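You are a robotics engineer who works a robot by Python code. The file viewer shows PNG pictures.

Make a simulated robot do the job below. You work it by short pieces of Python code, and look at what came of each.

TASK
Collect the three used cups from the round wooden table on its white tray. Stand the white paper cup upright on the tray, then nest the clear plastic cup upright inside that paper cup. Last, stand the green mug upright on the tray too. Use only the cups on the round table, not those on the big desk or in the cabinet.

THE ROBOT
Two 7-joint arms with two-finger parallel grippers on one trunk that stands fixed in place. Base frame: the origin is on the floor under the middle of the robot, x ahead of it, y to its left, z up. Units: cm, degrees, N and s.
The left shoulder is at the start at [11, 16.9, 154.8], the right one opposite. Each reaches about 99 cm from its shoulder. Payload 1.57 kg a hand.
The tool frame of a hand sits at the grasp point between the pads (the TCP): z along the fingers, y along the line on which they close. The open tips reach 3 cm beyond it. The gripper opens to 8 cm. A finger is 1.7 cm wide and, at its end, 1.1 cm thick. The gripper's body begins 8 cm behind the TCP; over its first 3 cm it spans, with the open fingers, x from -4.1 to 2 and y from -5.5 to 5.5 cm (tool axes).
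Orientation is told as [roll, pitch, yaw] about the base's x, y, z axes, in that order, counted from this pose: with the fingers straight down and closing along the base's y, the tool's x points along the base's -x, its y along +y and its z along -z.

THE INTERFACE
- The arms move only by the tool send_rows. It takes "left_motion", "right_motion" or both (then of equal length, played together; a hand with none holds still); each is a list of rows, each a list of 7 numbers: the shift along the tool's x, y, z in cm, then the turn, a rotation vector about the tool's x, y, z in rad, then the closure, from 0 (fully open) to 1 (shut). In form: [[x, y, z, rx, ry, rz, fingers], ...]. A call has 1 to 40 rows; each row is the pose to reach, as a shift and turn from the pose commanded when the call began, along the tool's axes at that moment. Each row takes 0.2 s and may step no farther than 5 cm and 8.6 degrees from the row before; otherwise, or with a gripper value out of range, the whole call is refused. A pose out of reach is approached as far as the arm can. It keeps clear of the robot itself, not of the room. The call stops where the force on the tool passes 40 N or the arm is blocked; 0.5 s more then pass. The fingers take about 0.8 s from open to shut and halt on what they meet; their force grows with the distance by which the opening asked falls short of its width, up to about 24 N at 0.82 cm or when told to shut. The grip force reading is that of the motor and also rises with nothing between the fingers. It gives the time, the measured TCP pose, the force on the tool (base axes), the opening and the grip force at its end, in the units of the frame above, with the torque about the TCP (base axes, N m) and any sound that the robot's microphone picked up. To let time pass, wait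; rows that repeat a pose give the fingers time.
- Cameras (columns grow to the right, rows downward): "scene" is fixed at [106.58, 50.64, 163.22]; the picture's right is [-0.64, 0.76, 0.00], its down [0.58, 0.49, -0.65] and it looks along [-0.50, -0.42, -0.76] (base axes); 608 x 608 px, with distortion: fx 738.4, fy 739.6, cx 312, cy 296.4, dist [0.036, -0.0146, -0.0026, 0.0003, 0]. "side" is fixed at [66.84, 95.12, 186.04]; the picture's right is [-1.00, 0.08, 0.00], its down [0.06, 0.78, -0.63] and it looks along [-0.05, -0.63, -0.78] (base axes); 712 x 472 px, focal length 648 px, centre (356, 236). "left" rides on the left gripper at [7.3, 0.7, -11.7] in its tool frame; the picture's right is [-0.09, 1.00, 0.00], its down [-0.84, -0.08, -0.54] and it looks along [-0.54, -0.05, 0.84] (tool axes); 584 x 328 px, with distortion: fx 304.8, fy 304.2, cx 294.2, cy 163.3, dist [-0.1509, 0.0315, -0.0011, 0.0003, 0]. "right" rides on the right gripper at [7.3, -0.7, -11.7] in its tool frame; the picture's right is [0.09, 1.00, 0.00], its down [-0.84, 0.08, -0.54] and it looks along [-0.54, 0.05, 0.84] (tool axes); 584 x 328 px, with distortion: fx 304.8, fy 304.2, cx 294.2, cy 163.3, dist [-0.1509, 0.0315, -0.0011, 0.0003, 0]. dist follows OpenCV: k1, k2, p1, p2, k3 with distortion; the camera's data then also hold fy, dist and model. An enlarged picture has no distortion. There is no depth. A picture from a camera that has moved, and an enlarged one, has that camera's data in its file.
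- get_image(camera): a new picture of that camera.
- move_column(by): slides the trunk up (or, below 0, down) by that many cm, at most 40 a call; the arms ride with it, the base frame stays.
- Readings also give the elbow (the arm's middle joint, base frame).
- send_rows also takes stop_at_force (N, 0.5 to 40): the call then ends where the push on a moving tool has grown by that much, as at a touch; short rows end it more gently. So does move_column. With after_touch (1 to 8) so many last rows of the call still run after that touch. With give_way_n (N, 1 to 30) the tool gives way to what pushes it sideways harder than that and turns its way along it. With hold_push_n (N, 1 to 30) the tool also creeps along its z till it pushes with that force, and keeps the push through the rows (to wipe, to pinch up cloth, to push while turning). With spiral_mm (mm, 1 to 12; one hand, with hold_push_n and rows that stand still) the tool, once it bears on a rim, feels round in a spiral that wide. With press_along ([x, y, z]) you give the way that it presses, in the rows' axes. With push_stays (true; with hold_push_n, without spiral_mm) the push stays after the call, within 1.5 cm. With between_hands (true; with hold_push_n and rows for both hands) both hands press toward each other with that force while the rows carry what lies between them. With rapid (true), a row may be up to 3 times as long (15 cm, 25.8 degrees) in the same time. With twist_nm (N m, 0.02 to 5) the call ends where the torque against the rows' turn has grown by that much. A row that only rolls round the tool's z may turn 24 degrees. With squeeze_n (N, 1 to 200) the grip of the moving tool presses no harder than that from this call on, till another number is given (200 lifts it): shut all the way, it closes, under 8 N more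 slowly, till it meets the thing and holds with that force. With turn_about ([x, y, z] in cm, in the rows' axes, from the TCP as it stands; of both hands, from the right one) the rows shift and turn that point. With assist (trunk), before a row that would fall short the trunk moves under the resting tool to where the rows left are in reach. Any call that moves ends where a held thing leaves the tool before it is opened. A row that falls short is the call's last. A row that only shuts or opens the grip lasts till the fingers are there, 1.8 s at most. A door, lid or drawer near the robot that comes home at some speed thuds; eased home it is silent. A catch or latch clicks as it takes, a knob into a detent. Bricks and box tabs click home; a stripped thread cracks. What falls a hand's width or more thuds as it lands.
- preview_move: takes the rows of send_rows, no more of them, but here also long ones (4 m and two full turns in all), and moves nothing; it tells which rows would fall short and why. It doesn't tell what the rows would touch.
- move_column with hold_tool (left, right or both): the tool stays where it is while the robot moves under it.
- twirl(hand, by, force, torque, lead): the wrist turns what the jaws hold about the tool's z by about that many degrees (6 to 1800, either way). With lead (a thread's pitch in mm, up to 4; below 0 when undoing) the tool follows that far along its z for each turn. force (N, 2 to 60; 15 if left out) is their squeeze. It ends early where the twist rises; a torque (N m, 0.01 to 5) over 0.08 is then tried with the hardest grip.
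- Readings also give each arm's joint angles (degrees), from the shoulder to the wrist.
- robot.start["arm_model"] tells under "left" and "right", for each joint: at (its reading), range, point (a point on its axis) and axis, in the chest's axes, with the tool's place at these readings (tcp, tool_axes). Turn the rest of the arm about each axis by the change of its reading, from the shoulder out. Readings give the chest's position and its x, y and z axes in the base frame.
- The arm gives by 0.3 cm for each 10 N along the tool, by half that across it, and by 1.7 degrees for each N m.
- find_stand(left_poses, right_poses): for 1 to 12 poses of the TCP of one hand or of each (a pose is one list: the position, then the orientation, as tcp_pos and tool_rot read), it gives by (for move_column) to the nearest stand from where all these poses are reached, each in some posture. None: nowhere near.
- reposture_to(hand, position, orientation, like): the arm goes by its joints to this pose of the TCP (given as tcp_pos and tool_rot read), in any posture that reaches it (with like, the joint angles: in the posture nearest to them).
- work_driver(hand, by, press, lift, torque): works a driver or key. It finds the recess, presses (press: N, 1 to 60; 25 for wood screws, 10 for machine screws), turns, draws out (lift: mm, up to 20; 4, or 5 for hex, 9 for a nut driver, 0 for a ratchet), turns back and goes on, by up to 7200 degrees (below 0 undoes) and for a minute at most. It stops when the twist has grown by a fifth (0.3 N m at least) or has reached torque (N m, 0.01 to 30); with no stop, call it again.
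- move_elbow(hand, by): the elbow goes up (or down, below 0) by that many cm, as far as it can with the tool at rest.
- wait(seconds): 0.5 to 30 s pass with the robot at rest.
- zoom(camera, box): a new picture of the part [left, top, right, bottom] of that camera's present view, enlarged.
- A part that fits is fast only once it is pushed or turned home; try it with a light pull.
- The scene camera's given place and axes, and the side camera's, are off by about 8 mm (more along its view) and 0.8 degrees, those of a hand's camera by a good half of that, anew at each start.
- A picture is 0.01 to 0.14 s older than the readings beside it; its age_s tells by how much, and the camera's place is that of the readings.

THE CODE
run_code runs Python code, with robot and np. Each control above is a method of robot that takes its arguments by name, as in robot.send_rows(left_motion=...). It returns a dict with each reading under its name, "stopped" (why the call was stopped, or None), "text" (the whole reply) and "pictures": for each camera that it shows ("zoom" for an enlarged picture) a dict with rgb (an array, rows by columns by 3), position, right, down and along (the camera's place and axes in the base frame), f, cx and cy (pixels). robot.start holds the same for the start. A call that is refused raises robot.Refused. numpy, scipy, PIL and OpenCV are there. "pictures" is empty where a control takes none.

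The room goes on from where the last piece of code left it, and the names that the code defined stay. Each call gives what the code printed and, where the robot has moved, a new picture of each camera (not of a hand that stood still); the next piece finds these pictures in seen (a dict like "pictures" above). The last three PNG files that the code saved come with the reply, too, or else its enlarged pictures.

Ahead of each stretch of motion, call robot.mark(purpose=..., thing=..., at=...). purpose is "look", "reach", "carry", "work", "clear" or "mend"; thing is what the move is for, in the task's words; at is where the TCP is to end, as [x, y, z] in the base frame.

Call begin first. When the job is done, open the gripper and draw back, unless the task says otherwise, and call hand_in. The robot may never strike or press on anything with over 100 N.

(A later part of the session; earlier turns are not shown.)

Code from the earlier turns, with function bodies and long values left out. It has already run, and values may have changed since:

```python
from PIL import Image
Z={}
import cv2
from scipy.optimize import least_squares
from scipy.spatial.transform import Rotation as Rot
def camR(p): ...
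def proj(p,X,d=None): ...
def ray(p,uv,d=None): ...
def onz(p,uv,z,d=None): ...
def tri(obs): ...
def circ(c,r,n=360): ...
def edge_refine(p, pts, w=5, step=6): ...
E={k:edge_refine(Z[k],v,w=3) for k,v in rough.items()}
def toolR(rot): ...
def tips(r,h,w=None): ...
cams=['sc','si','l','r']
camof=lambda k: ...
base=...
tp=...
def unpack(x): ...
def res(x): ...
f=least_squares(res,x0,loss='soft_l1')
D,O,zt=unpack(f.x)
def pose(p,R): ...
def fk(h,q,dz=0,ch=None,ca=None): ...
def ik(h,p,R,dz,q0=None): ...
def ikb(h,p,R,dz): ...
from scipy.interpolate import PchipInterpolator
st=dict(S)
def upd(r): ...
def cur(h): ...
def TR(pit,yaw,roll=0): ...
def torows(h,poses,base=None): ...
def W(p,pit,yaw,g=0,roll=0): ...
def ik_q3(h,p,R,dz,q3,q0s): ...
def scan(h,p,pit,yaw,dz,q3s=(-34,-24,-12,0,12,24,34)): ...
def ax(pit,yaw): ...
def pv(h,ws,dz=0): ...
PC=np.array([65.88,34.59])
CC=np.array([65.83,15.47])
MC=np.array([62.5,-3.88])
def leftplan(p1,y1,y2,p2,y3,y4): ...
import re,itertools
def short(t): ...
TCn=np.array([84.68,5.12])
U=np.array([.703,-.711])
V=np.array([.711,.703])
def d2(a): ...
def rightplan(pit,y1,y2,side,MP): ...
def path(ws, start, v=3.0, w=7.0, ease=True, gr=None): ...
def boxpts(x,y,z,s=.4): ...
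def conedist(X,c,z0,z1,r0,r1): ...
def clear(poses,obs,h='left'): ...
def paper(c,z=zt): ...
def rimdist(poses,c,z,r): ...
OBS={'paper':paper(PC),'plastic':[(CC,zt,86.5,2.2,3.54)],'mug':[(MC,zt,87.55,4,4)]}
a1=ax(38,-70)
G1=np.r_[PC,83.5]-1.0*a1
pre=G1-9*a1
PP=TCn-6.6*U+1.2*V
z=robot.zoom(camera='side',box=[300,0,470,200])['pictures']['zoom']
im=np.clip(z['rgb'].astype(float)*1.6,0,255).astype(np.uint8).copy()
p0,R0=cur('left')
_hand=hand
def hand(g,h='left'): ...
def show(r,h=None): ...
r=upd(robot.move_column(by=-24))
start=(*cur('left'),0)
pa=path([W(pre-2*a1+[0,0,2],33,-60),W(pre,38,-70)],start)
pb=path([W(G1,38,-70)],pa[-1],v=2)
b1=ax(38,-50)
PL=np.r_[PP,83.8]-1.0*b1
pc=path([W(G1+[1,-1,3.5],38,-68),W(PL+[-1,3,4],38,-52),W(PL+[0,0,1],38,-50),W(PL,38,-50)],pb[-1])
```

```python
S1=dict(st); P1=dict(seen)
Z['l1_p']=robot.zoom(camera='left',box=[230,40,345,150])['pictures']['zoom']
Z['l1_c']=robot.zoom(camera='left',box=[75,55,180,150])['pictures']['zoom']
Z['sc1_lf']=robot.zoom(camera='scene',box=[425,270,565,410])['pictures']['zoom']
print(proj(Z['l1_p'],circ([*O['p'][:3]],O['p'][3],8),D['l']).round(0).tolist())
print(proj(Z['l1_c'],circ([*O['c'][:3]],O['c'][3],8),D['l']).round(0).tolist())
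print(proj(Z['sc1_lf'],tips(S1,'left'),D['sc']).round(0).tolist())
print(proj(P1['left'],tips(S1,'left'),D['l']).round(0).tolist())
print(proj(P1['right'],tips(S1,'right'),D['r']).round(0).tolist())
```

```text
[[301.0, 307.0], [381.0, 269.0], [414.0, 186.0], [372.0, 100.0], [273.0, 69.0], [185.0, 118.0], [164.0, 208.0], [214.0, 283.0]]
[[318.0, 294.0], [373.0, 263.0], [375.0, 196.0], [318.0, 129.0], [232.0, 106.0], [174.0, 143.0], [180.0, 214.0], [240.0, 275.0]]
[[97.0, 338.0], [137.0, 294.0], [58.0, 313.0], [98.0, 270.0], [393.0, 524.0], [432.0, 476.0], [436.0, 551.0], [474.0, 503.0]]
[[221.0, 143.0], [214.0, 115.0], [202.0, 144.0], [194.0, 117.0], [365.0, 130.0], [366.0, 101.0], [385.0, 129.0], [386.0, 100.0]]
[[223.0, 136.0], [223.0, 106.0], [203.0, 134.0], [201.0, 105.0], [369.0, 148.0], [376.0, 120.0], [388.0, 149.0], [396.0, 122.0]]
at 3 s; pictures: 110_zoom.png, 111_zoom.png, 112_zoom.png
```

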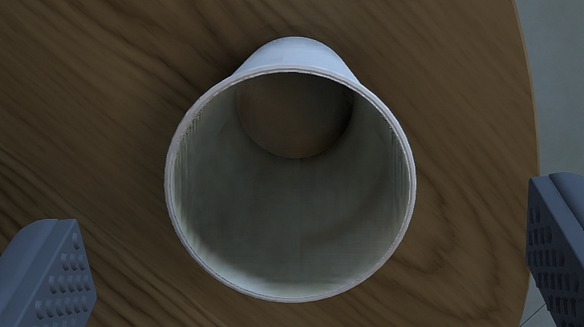

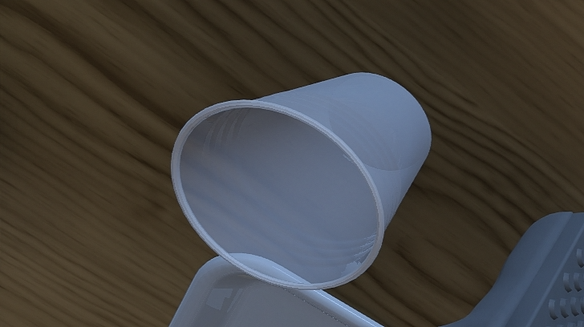

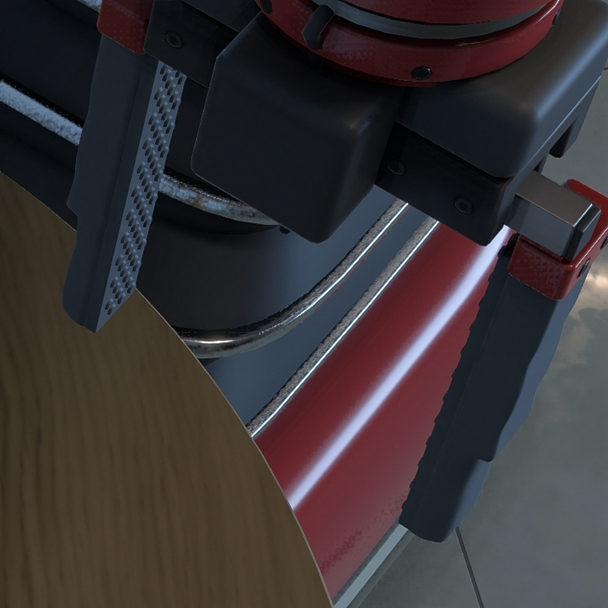

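```python
E['l1_p']=edge_refine(Z['l1_p'],[(165,185),(290,65),(416,185),(292,302),(202,99),(380,100),(380,268),(203,268)],w=3)
E['l1_c']=edge_refine(Z['l1_c'],[(171,168),(243,100),(384,220),(318,289),(335,135),(220,255),(191,120),(366,270)],w=3)
base['p']['l1_p']=[(262,46),(297,37),(328,46)]
base['c']['l1_c']=[(365,73),(405,87),(427,115),(430,143)]
tp+=[('sc1_lf',tips(S1,'left')[0],(96,333)),('sc1_lf',tips(S1,'left')[1],(135,289)),('sc1_lf',tips(S1,'left')[4],(398,520))]
Z['l1_full']=P1['left']; Z['r1_full']=P1['right']
tph=[('l1_p',tips(S1,'left')[1],(77,220)),('l1_p',tips(S1,'left')[0],(96,296)),('l1_p',tips(S1,'left')[5],(530,178)),('l1_p',tips(S1,'left')[4],(526,259)),
     ('r1_full',tips(S1,'right')[1],(216,104)),('r1_full',tips(S1,'right')[5],(380,120)),('r1_full',tips(S1,'right')[4],(373,147))]
camof=lambda k:re.match('[a-z]+',k).group(0)
def Dk(p,d):  # offsets held in the camera's own axes
    R=camR(p); return np.r_[R.T@d[:3],R.T@d[3:]]
def res(x):
    D,O,zt=unpack(x); r=[]
    for c in cams:
        s=(.5,.008) if c in('sc','si') else (.3,.005)
        r+=list(D[c][:3]/s[0])+list(D[c][3:]/s[1])
    dk=lambda k:Dk(Z[k],D[camof(k)])
    for k,e in E.items():
        o=O[k[-1]]; e=e[::3]
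        P=onz(Z[k],e[:,:2],o[2],dk(k))
        r+=list((np.linalg.norm(P[:,:2]-o[:2],axis=1)-o[3])/.08)
    for on,dd in base.items():
        for k,pts in dd.items():
            o=O[on]; P=onz(Z[k],pts,zt+(.3 if on=='m' else .05),dk(k))
            r+=list((np.linalg.norm(P[:,:2]-o[:2],axis=1)-o[4])/.1)
    for k,X,uv in tp: r+=list((proj(Z[k],X,dk(k))[0]-uv)/8)
    for k,X,uv in tph: r+=list((proj(Z[k],X,dk(k))[0]-uv)/(Z[k]['f']*.012))
    return np.array(r)
x1=f.x.copy(); x1[:24]=0
f=least_squares(res,x1,loss='soft_l1'); DC,O,zt=unpack(f.x)
print(DC,O,zt,np.sqrt(np.mean(f.fun**2)),f.fun[-34:])
print(np.sqrt(np.diag(np.linalg.inv(f.jac.T@f.jac)))[24:])
for h in (0,.5,1,1.5,2,3):
    P=np.vstack([onz(Z['l1_p'],[(296,158),(235,97),(354,97),(255,142),(335,140)],zt+h,Dk(Z['l1_p'],DC['l'])),onz(Z['l_p'],[(291,176),(239,121),(342,120),(291,69)],zt+h,Dk(Z['l_p'],DC['l'])),onz(Z['sc_p'],[(235,382),(290,397),(322,422)],zt+h,Dk(Z['sc_p'],DC['sc']))])
    print(h,np.linalg.norm(P[:,:2]-O['p'][:2],axis=1).round(2))
```

```text
{'sc': array([ 0.183, -0.367,  0.015, -0.003, -0.004, -0.007]), 'si': array([-0.045, -0.221, -0.541, -0.006, -0.002,  0.003]), 'l': array([-0.024,  0.452,  0.092,  0.002,  0.005,  0.005]), 'r': array([-0.232,  0.1  ,  0.564,  0.002,  0.   , -0.002])} {'p': array([65.885, 34.615, 89.096,  4.244,  2.659]), 'c': array([65.808, 15.408, 86.196,  3.552,  2.183]), 'm': array([62.48 , -4.006, 87.205,  3.969,  3.823])} 77.80080907705195 0.5996999396905486 [-0.172  0.105  0.235 -0.188 -0.747 -0.136  0.394  0.122  0.839 -0.072 -0.783 -0.283 -0.027 -0.389  0.139  0.064  0.244  0.142 -0.647 -0.109  0.448
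 -0.414  0.622  0.169 -0.563 -0.297 -0.497  0.195  2.109  0.593 -0.346 -0.009 -0.411  0.319]
[0.078 0.073 0.135 0.014 0.056 0.085 0.081 0.14  0.012 0.048 0.123 0.14  0.191 0.017 0.075 0.206]
0 [2.77 2.64 2.69 2.71 2.68 2.74 2.65 2.61 2.38 2.87 2.85 2.81]
0.5 [2.6  2.6  2.66 2.57 2.55 2.63 2.63 2.59 2.45 2.62 2.59 2.59]
1 [2.42 2.58 2.65 2.43 2.43 2.52 2.6  2.58 2.52 2.36 2.32 2.37]
1.5 [2.25 2.56 2.64 2.29 2.31 2.42 2.58 2.57 2.59 2.11 2.06 2.16]
2 [2.07 2.55 2.65 2.16 2.2  2.31 2.57 2.57 2.65 1.87 1.8  1.97]
3 [1.72 2.55 2.67 1.92 2.   2.09 2.54 2.56 2.79 1.4  1.3  1.65]
at 3 s; pictures: none, as the robot has not moved
```

```python
zt=77.85; PC=O['p'][:2].copy(); CC=O['c'][:2].copy(); MC=O['m'][:2].copy()
OBS={'paper':paper(PC,zt),'plastic':[(CC,zt,86.2,2.2,3.55)],'mug':[(MC,zt,87.25,4,4)]}
G1=np.r_[PC,zt+5.3]-1.0*a1; pre=G1-8.5*a1
def send(h,poses,**kw):
    rows=torows(h,poses)
    r=upd(robot.send_rows(**{h+'_motion':rows},**kw)); show(r,h); print('aim',poses[-1][0].round(2)); return r
pa=path([W(pre-2*a1+[0,0,2],33,-60),W(pre,38,-70)],(*cur('left'),0))
pb=path([W(G1,38,-70)],pa[-1],v=2)
t=short(pv('left',pa+pb)); print(t,clear(pa,OBS))
if t=='OK':
    robot.mark(purpose='reach',thing='white paper cup',at=[float(x) for x in G1.round(1)])
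    r=send('left',pa)
```

```text
OK {'f-paper': (1.21, 13)}
stopped: None t 8.1
left {'tcp_pos': [63.89, 39.9, 90.64], 'tool_rot': [0.2, -38.2, -70.3], 'wrist_force': [-0.5, 0.8, -0.3], 'ft_torque': [0.01, -0.05, 0.03], 'grip_width': 8.0, 'finger_force': 0.2, 'joint angles': [58.2, 29.3, -11.5, 1.4, 36.8, -34.1, -100.1], 'elbow': [41.05, 45.96, 113.32]}
  > left joints allow a turn about the tool's z of: [70.0, -280.0]
  > trunk travel left (down, up): [-62.2, 26.8]
  > chest position: [0.42, 0.25, 121.66]
  > chest axes: [[1.0, 0.0, -0.0034], [0.0, 1.0, -0.0011], [0.0034, 0.0011, 1.0]]
aim [63.88 40.11 90.64]
at 8 s; pictures: scene, left, side
```

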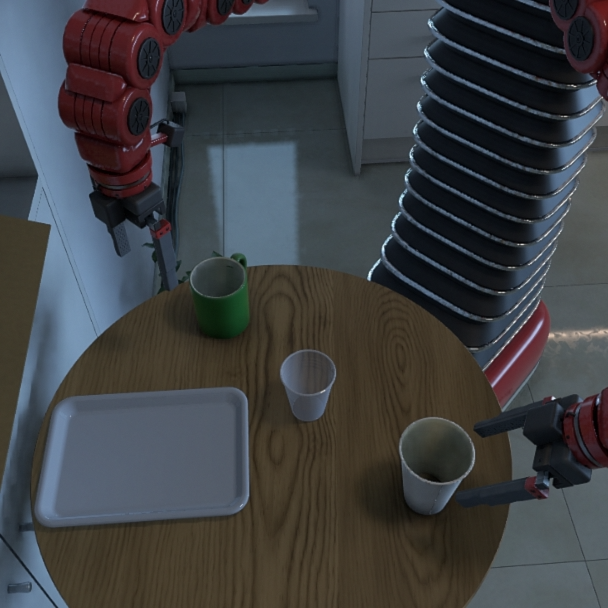

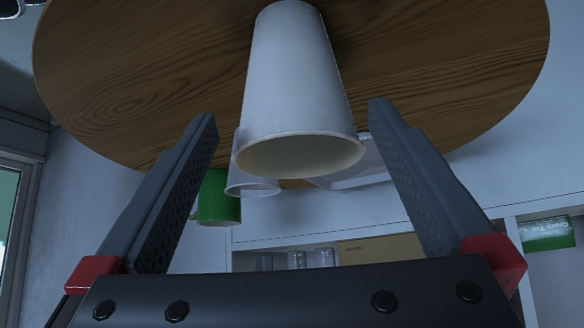

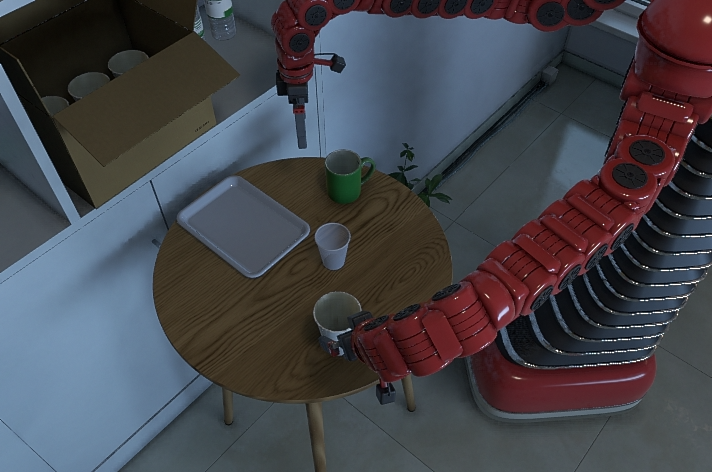

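```python
S2=dict(st)
Z['l2_p']=robot.zoom(camera='left',box=[140,0,460,200])['pictures']['zoom']
def overlay(p,cam,curves,name,sc=2,gain=1.5):
    im=np.clip(p['rgb'].astype(float)*gain,0,255).astype(np.uint8); im=cv2.resize(im,None,fx=sc,fy=sc,interpolation=cv2.INTER_CUBIC)
    for X in curves:
        for u,v in proj(p,X,Dk(p,DC[cam])):
            if abs(u)<5000 and abs(v)<5000: cv2.circle(im,(int((u+.5)*sc),int((v+.5)*sc)),1,(255,0,0),-1)
    Image.fromarray(im).save(name)
overlay(Z['l2_p'],'l',[circ(O['p'][:3],O['p'][3],72),circ([*PC,zt],2.66,48),circ(O['c'][:3],O['c'][3],48),circ(O['m'][:3],O['m'][3],36),tips(st,'left')],'o.png')
```

```text
at 8 s; pictures: o.png
```

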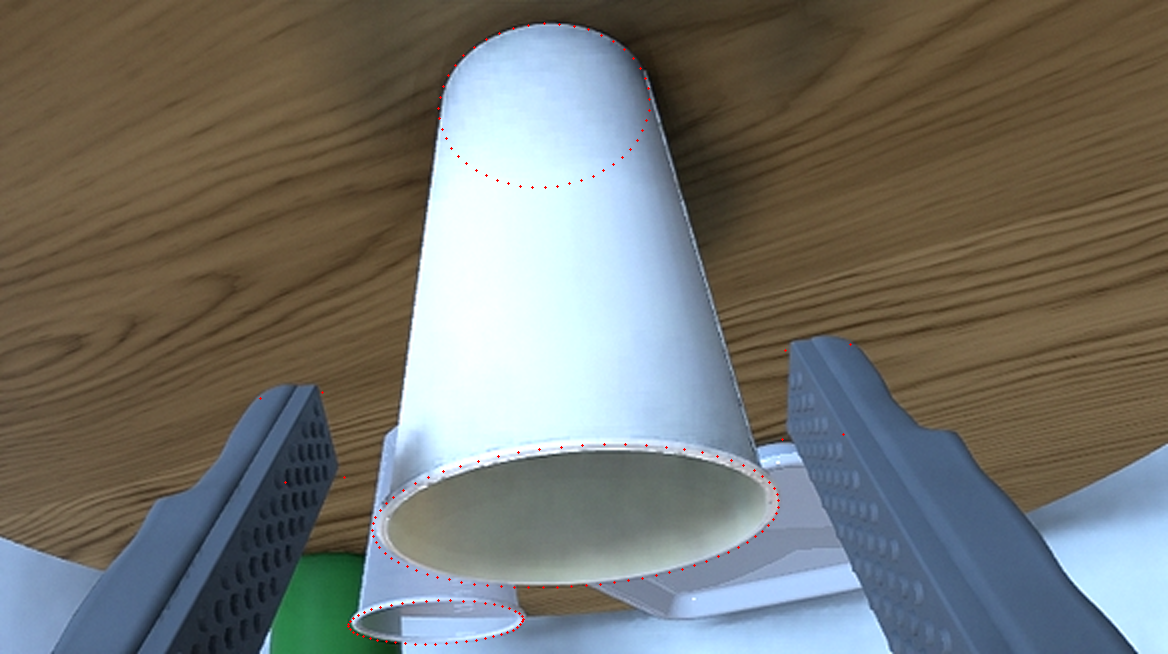

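```python
pb=path([W(G1,38,-70)],(*cur('left'),0),v=2)
robot.mark(purpose='reach',thing='white paper cup',at=[float(x) for x in G1.round(1)])
r=send('left',pb+[W(G1,38,-70,1)],squeeze_n=4)
```

```text
stopped: None t 11.2
left {'tcp_pos': [65.54, 35.44, 83.9], 'tool_rot': [-0.2, -37.8, -69.6], 'wrist_force': [0.1, -0.2, -0.2], 'ft_torque': [-0.01, 0.01, -0.01], 'grip_width': 6.73, 'finger_force': 3.3, 'joint angles': [55.3, 28.9, -12.9, -1.8, 35.9, -29.1, -103.3], 'elbow': [42.88, 43.04, 110.47]}
  > left joints allow a turn about the tool's z of: [70.0, -290.0]
  > trunk travel left (down, up): [-61.6, 27.4]
  > chest position: [0.44, 0.12, 121.65]
  > chest axes: [[1.0, 0.0, -0.0034], [0.0, 1.0, -0.001], [0.0034, 0.001, 1.0]]
aim [65.67 35.19 83.94]
at 11 s; pictures: scene, left, side
```

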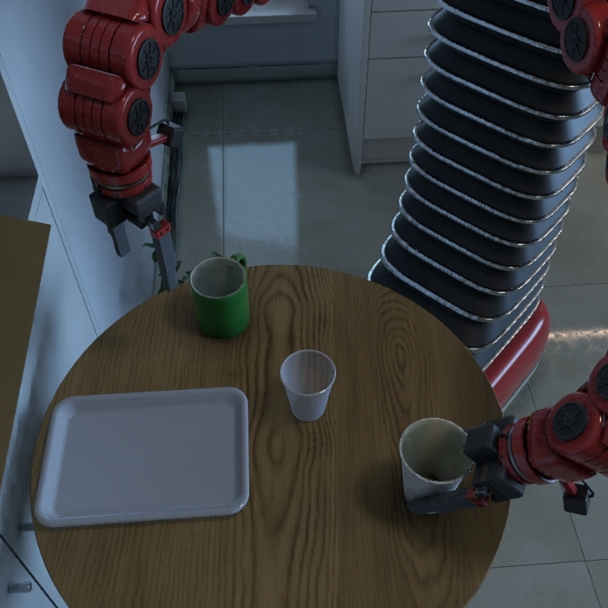

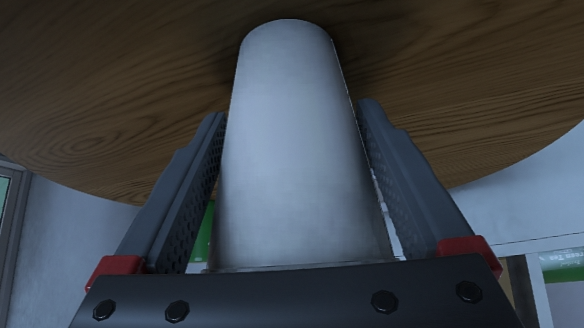

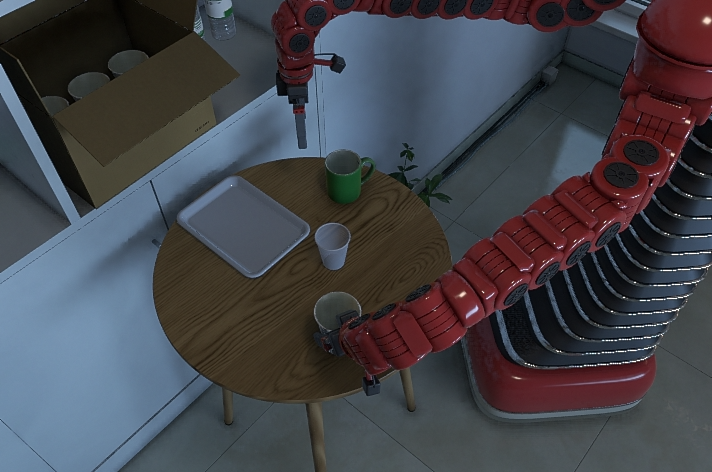

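```python
CMD={'left':(np.array([65.62,35.42,83.92]),toolR([-0.1,-37.9,-69.7])),'right':cur('right')}
def send(h,poses,**kw):
    rows=torows(h,poses,CMD[h])
    r=upd(robot.send_rows(**{h+'_motion':rows},**kw)); show(r,h); print('aim',poses[-1][0].round(2))
    CMD[h]=cur(h) if r['stopped'] else poses[-1][:2]
    return r
def pv(h,ws):
    return robot.preview_move(**{h+'_motion':torows(h,ws,CMD[h])})['text']
pg,Rg=cur('left'); inhand=Rg.T@(np.r_[PC,zt]-pg)
Rp=TR(37.9,-50); PL=np.r_[PP,zt+.3]-Rp@inhand
print(PL)
g0=CMD['left'][0]
pc=path([W(g0+[1,-.7,3],37.9,-69,1),W((g0+PL)/2+[1.5,1,4.5],37.9,-60,1),W(PL+[-.3,1.5,3.8],37.9,-51,1),W(PL+[0,0,1],37.9,-50,1)],(*CMD['left'],1),v=2.8)
t=short(pv('left',pc+[W(PL-[0,0,.5],37.9,-50,1)])); print(t,len(pc),clear([(p,R,.15) for p,R,g in pc],{k:OBS[k] for k in('plastic','mug')}))
if t=='OK':
    robot.mark(purpose='carry',thing='white paper cup',at=[float(x) for x in PL.round(1)])
    r=send('left',pc)
```

```text
[80.271 11.314 84.198]
OK 14 {'f-table': (4.22, 0), 'f-plastic': (3.88, 7), 'b-plastic': (4.91, 13), 'c-plastic': (4.32, 13)}
stopped: None t 15.4
left {'tcp_pos': [80.22, 11.44, 85.12], 'tool_rot': [0.0, -37.6, -50.2], 'wrist_force': [-0.5, -0.4, -0.5], 'ft_torque': [-0.02, -0.04, 0.0], 'grip_width': 6.18, 'finger_force': 1.8, 'joint angles': [22.2, 30.2, -10.3, -4.3, 36.6, -18.0, -68.7], 'elbow': [52.17, 23.88, 112.45]}
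  > left joints allow a turn about the tool's z of: [110.0, -250.0]
  > trunk travel left (down, up): [-61.6, 27.4]
  > chest position: [0.5, 0.04, 122.51]
  > chest axes: [[1.0, 0.0, -0.0038], [0.0, 1.0, -0.0004], [0.0038, 0.0004, 1.0]]
aim [80.27 11.31 85.2 ]
at 15 s; pictures: scene, left, side
```

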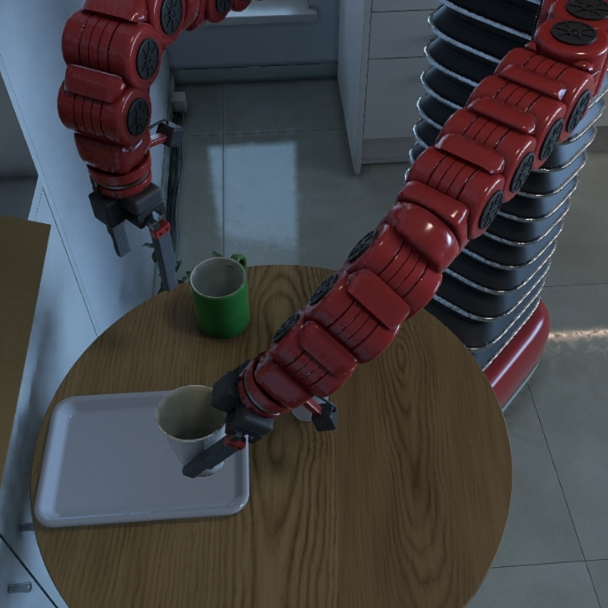

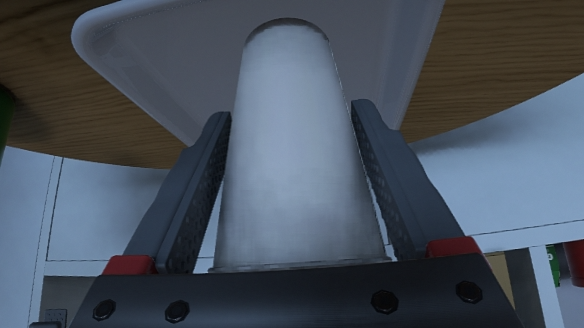

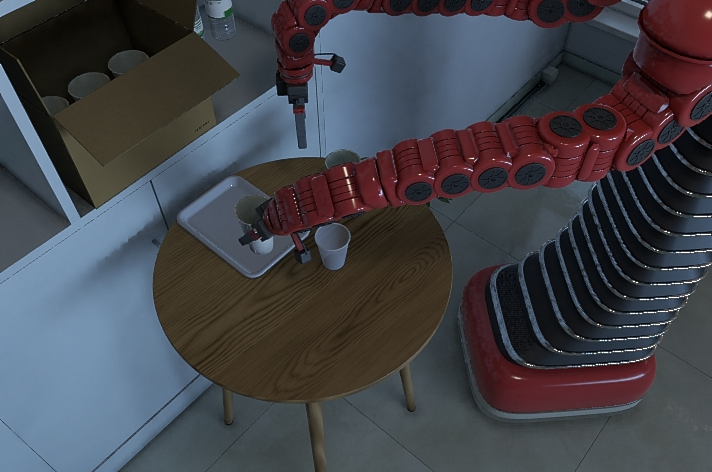

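```python
p,R=cur('left'); bc=p+R@inhand; print(bc)
za=robot.zoom(camera='scene',box=[140,365,270,495])['pictures']['zoom']
zb=robot.zoom(camera='side',box=[215,180,305,270])['pictures']['zoom']
cv=[circ(bc,2.66,36),circ(bc+[0,0,11.25],4.24,48)]
overlay(za,'sc',cv,'a.png',1.5);overlay(zb,'si',cv,'b.png',1.5);overlay(seen['left'],'l',cv,'c.png',2)
```

```text
[80.82  10.805 79.067]
at 15 s; pictures: a.png, b.png, c.png
```

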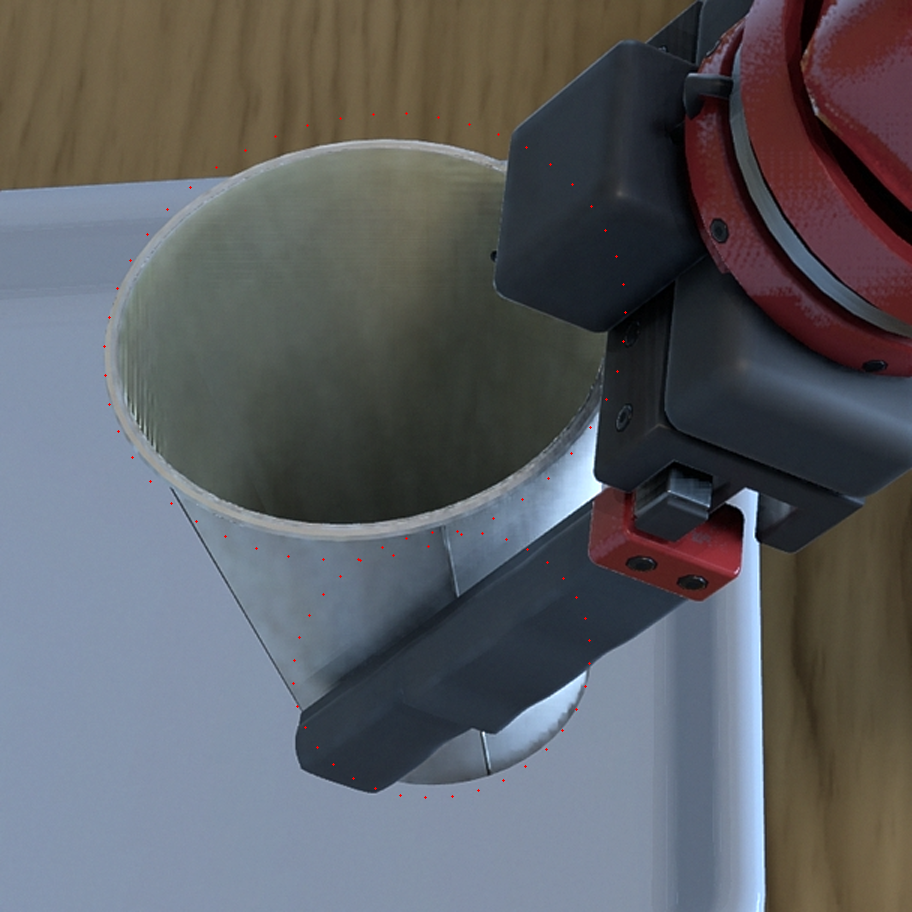

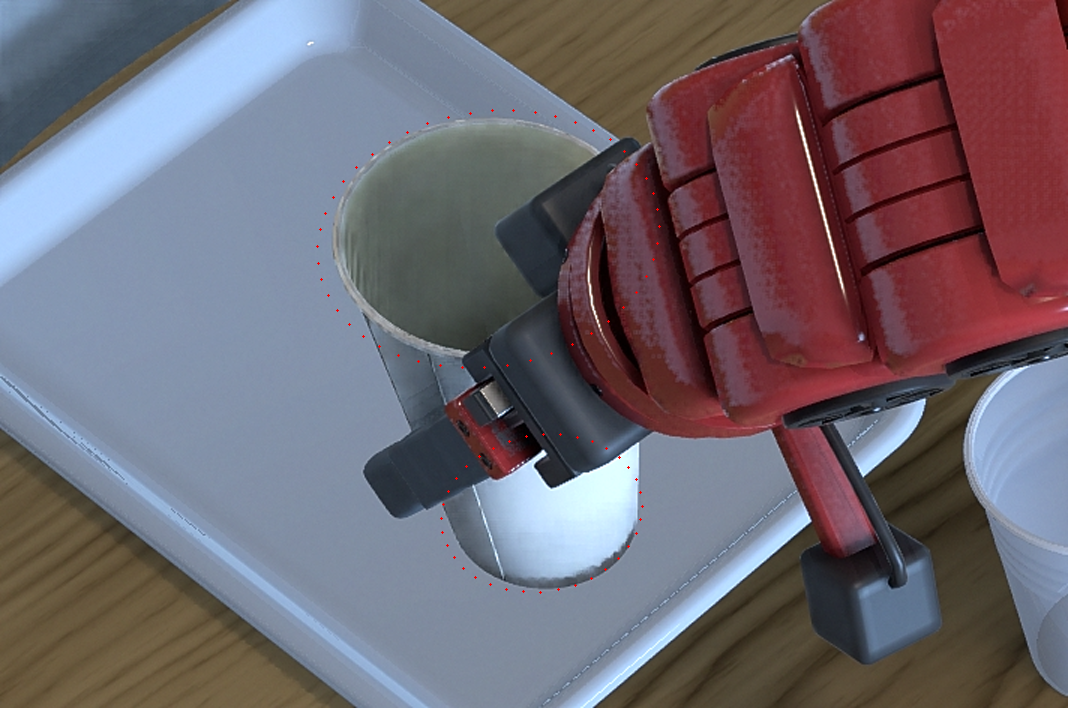

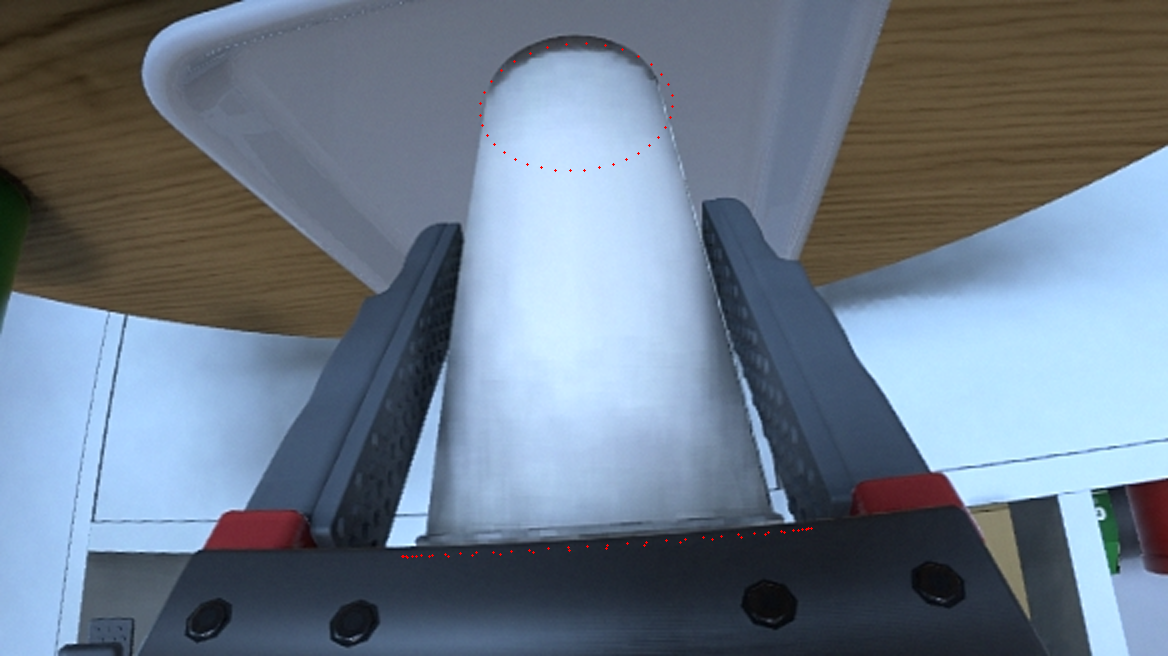

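```python
p0,R0=CMD['left']
rows=[(p0-[0,0,d],R0,1) for d in (.3,.55,.75,.9,1.0,1.1,1.2,1.3)]
robot.mark(purpose='carry',thing='white paper cup',at=[float(x) for x in PL.round(1)])
r=send('left',rows,stop_at_force=2)
p,R=cur('left'); print('base',p+R@inhand)
```

```text
stopped: stopped in row 8 (left hand): the force on the tool changed by as much as was asked; the commanded pose now lies on the row's line, as far along as the tool got t 17.8
left {'tcp_pos': [80.13, 11.27, 84.01], 'tool_rot': [0.0, -37.5, -50.1], 'wrist_force': [0.0, -0.1, -0.4], 'ft_torque': [-0.01, -0.01, 0.0], 'grip_width': 6.08, 'finger_force': 2.7, 'joint angles': [21.5, 29.5, -9.8, -3.7, 35.7, -18.0, -68.6], 'elbow': [51.85, 23.7, 111.63]}
  > left joints allow a turn about the tool's z of: [110.0, -250.0]
  > trunk travel left (down, up): [-62.4, 26.6]
  > chest position: [0.5, 0.04, 122.51]
  > chest axes: [[1.0, -0.0001, -0.0038], [0.0001, 1.0, -0.0003], [0.0038, 0.0003, 1.0]]
  > stopped in row 8 (left hand): the force on the tool changed by as much as was asked; the commanded pose now lies on the row's line, as far along as the tool got
aim [80.27 11.31 83.9 ]
base [80.724 10.644 77.956]
at 18 s; pictures: scene, left, side
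```

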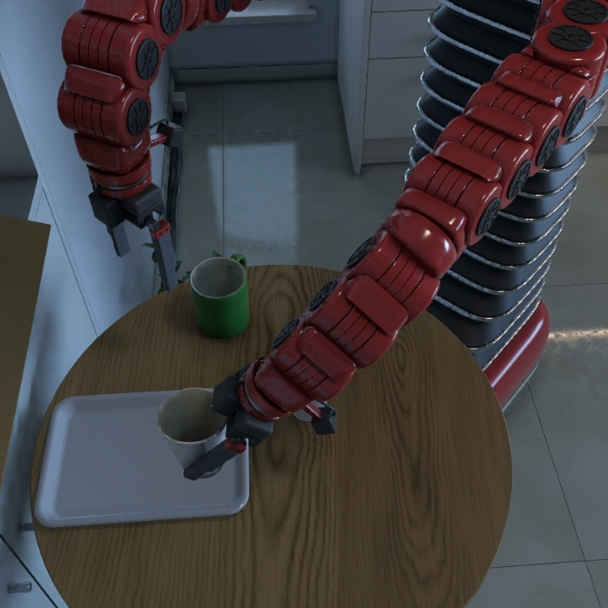

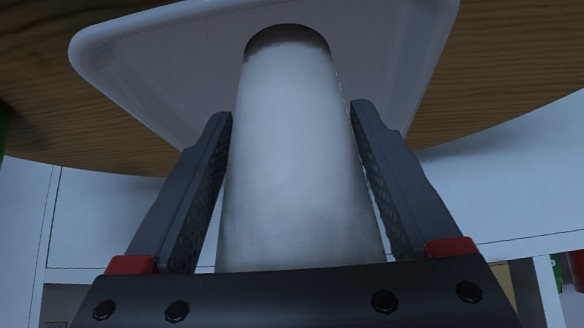

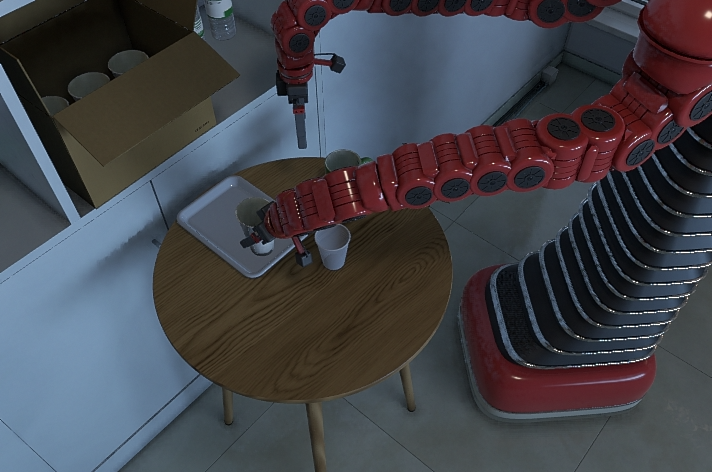

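```python
PPn=np.array([80.72,10.64]); ztr=zt+.2
OBS['paper']=paper(PPn,ztr)
p0,R0=CMD['left']; a0=R0[:,2]
def plan2(pit,y3,y4):
    c=ax(pit,y3); cg=np.r_[CC,85.45]-3*c; d=ax(pit,y4); cn=np.r_[PPn,ztr+11.25+.25+.85*np.sin(np.radians(pit))]-3*d
    A=path([(p0-5*a0,R0,0),(p0-9.5*a0,R0,0),W(cg+[2,.5,5.5],pit+2,y3+5),W(cg+[0,0,3.2],pit,y3)],(p0,R0,0),v=2.8)
    B=path([W(cg,pit,y3)],A[-1],v=1.5)
    C=path([W(cg+[1.5,-.3,6],pit,y3+5),W(cg+[6.5,-2,12.8],pit,(y3+y4)/2),W(cn+[0,0,8.8],pit,y4)],B[-1],v=3.5)
    Dn=path([W(cn,pit,y4)],C[-1],v=4,ease=False)
    return A,B,C,Dn,cg,cn
for pit,y3,y4 in ((15,-80,-25),(18,-70,-30),(20,-80,-35),(25,-80,-40),(25,-65,-40),(20,-90,-35)):
    A,B,C,Dn,cg,cn=plan2(pit,y3,y4)
    print(pit,y3,y4,len(A),len(B),len(C),len(Dn),short(pv('left',(A+B+C+Dn)[:40])),clear(A,OBS),rimdist(A,PPn,89.2,4.24))
```

```text
15 -80 -25 12 5 12 3 row 28, 29, 30, 31, 32 row 28: the arm can't take that pose from this posture; short by 1.3 cm and 4.0  {'f-paper': (0.48, 0), 'f-plastic': (2.29, 11), 'f-table': (4.09, 0), 'b-paper': (3.04, 0), 'b-plastic': (4.48, 0), 'c-plastic': (4.32, 0)} 0.97
18 -70 -30 11 5 10 3 row 26, 27 row 26: the arm can't take that pose from this posture; short by 0.5 cm and 1.0  {'f-paper': (0.48, 0), 'f-plastic': (2.25, 10), 'f-table': (4.06, 0), 'b-paper': (3.01, 0), 'b-plastic': (4.47, 0), 'c-plastic': (4.3, 0)} 0.97
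20 -80 -35 11 5 10 3 OK {'f-paper': (0.48, 0), 'f-plastic': (2.22, 10), 'f-table': (4.14, 0), 'b-paper': (3.11, 0), 'b-plastic': (4.51, 0), 'c-plastic': (4.35, 0)} 1.09
25 -80 -40 11 5 10 3 OK {'f-paper': (0.48, 0), 'f-plastic': (2.16, 10), 'f-table': (4.12, 0), 'b-paper': (3.07, 0), 'b-plastic': (4.5, 0), 'c-plastic': (4.33, 0)} 1.01
25 -65 -40 10 5 9 3 OK {'f-paper': (0.48, 0), 'f-plastic': (2.16, 9), 'f-table': (4.14, 0), 'b-paper': (3.1, 0), 'b-plastic': (4.51, 0), 'c-plastic': (4.35, 0)} 1.09
20 -90 -35 13 5 12 3 OK {'f-paper': (0.48, 0), 'f-plastic': (2.22, 12), 'f-table': (4.08, 0), 'b-paper': (3.03, 0), 'b-plastic': (4.48, 0), 'c-plastic': (4.31, 0)} 0.97
at 18 s; pictures: scene, side
```

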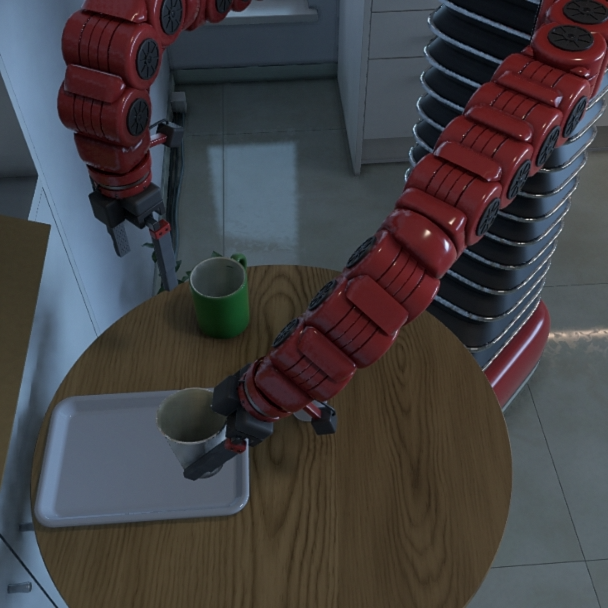

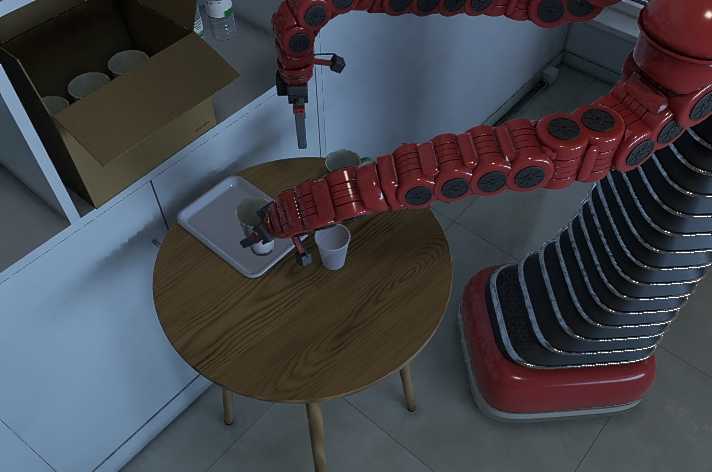

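```python
A,B,C,Dn,cg,cn=plan2(25,-65,-40)
A1=[(p0,R0,0)]+path([(p0-9*a0,R0,0)],(p0,R0,0),v=2.5)
A2=path([W(cg+[3,.5,5],28,-60),W(cg+[0,0,3.2],25,-65)],A1[-1],v=2.8)
t=short(pv('left',A1+A2+B+C+Dn)); print(t,clear(A1+A2,OBS),rimdist(A1+A2,PPn,89.2,4.24))
if t=='OK':
    robot.mark(purpose='clear',thing='white paper cup',at=[float(x) for x in A1[-1][0].round(1)])
    r=send('left',A1)
    if not r['stopped'] and r['left_grip_width']>7.8:
        robot.mark(purpose='reach',thing='clear plastic cup',at=[float(x) for x in cg.round(1)])
        r=send('left',A2)
```

```text
row 23 row 23: joint 3, 6 at its end ; short by 0.9 cm and 1.0  {'f-paper': (0.48, 0), 'f-plastic': (2.16, 13), 'f-table': (3.26, 0), 'b-paper': (2.01, 0), 'b-plastic': (3.8, 0), 'c-plastic': (3.92, 0)} 1.09
at 18 s; pictures: scene, side
```

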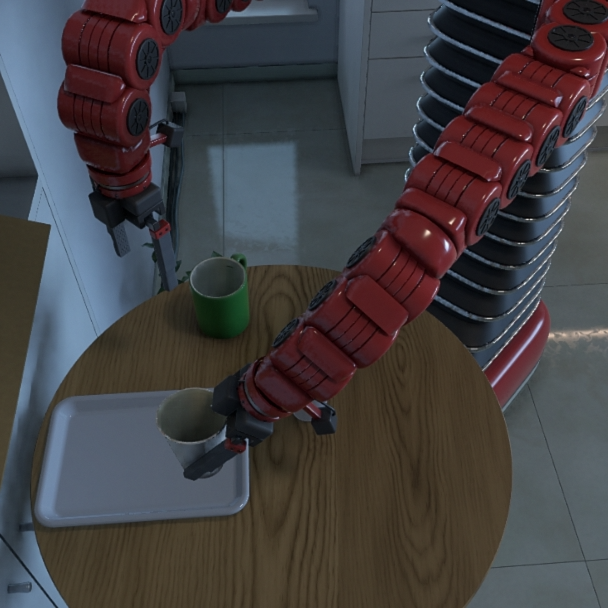

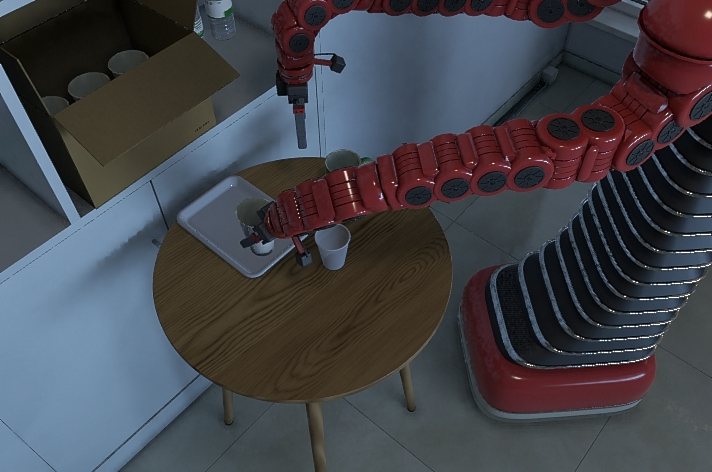

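```python
ok=None
for pit,y3,y4 in ((24,-80,-40),(25,-85,-40),(22,-85,-38)):
    A,B,C,Dn,cg,cn=plan2(pit,y3,y4)
    A2=path([W(cg+[3,.5,5],pit+3,y3+8),W(cg+[0,0,3.2],pit,y3)],A1[-1],v=2.8)
    t=short(pv('left',A1+A2+B+C+Dn)); print(pit,y3,t,clear(A1+A2,OBS),rimdist(A1+A2,PPn,89.2,4.24))
    if t=='OK': ok=(pit,y3,y4); break
if ok:
    robot.mark(purpose='clear',thing='white paper cup',at=[float(x) for x in A1[-1][0].round(1)])
    r=send('left',A1)
    if not r['stopped'] and r['left_grip_width']>7.8:
        robot.mark(purpose='reach',thing='clear plastic cup',at=[float(x) for x in cg.round(1)])
        r=send('left',A2)
```

```text
24 -80 OK {'f-paper': (0.48, 0), 'f-plastic': (2.17, 13), 'f-table': (3.26, 0), 'b-paper': (2.01, 0), 'b-plastic': (3.8, 0), 'c-plastic': (3.92, 0)} 1.09
stopped: None t 20.3
left {'tcp_pos': [76.59, 15.4, 91.14], 'tool_rot': [0.3, -37.6, -50.0], 'wrist_force': [-0.3, 0.3, 0.7], 'ft_torque': [-0.01, -0.04, 0.0], 'grip_width': 7.99, 'finger_force': 0.1, 'joint angles': [51.9, 33.9, -28.1, -4.4, 43.0, -18.8, -61.5], 'elbow': [47.98, 28.94, 116.66]}
  > left joints allow a turn about the tool's z of: [120.0, -250.0]
  > trunk travel left (down, up): [-62.4, 26.6]
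  > chest position: [0.51, -0.05, 121.52]
  > chest axes: [[1.0, 0.0001, -0.0035], [-0.0001, 1.0, -0.0005], [0.0035, 0.0005, 1.0]]
aim [76.62 15.47 91.15]
stopped: None t 22.7
left {'tcp_pos': [65.74, 16.66, 91.34], 'tool_rot': [0.1, -24.2, -80.1], 'wrist_force': [-0.2, -0.8, 0.3], 'ft_torque': [-0.03, 0.01, 0.0], 'grip_width': 7.99, 'finger_force': 0.0, 'joint angles': [66.3, 31.1, -35.8, 1.9, 26.5, -30.5, -72.4], 'elbow': [44.37, 30.5, 115.33]}
  > left joints allow a turn about the tool's z of: [100.0, -250.0]
  > trunk travel left (down, up): [-61.5, 27.5]
  > chest position: [0.37, 0.17, 120.88]
  > chest axes: [[1.0, 0.0, -0.0034], [0.0, 1.0, -0.0006], [0.0034, 0.0006, 1.0]]
aim [65.6  16.61 91.39]
at 23 s; pictures: scene, left, side
```

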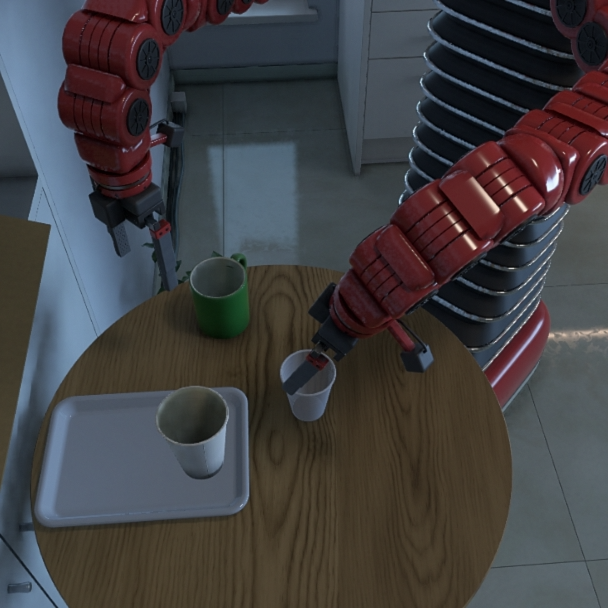

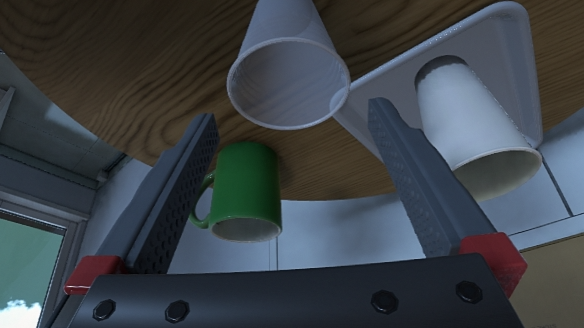

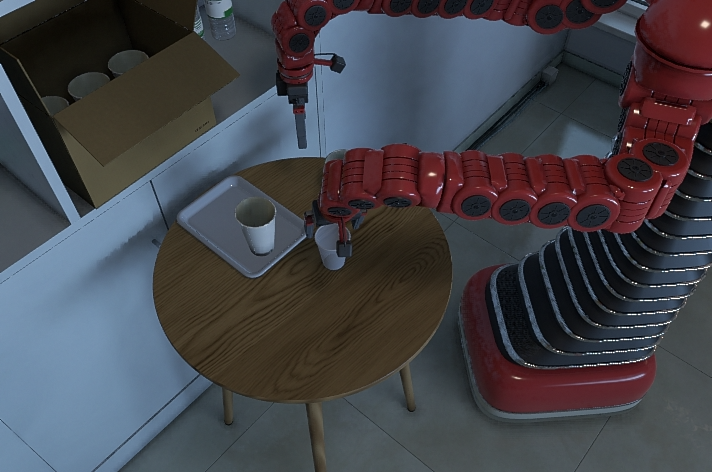

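```python
S3=dict(st)
Z['sc3_q']=robot.zoom(camera='scene',box=[135,370,255,490])['pictures']['zoom']
Z['si3_q']=robot.zoom(camera='side',box=[215,185,300,270])['pictures']['zoom']
Z['l3_c']=robot.zoom(camera='left',box=[150,0,430,160])['pictures']['zoom']
Z['l3_q']=robot.zoom(camera='left',box=[390,40,584,210])['pictures']['zoom']
cv=[circ([*PPn,ztr],2.66,36),circ([*PPn,ztr+11.25],4.24,48),circ(O['c'][:3],O['c'][3],48),tips(st,'left')]
overlay(Z['sc3_q'],'sc',cv,'a.png',1.5);overlay(Z['si3_q'],'si',cv,'b.png',1.5);overlay(Z['l3_c'],'l',cv,'c.png',2)
```

```text
at 23 s; pictures: a.png, b.png, c.png
```

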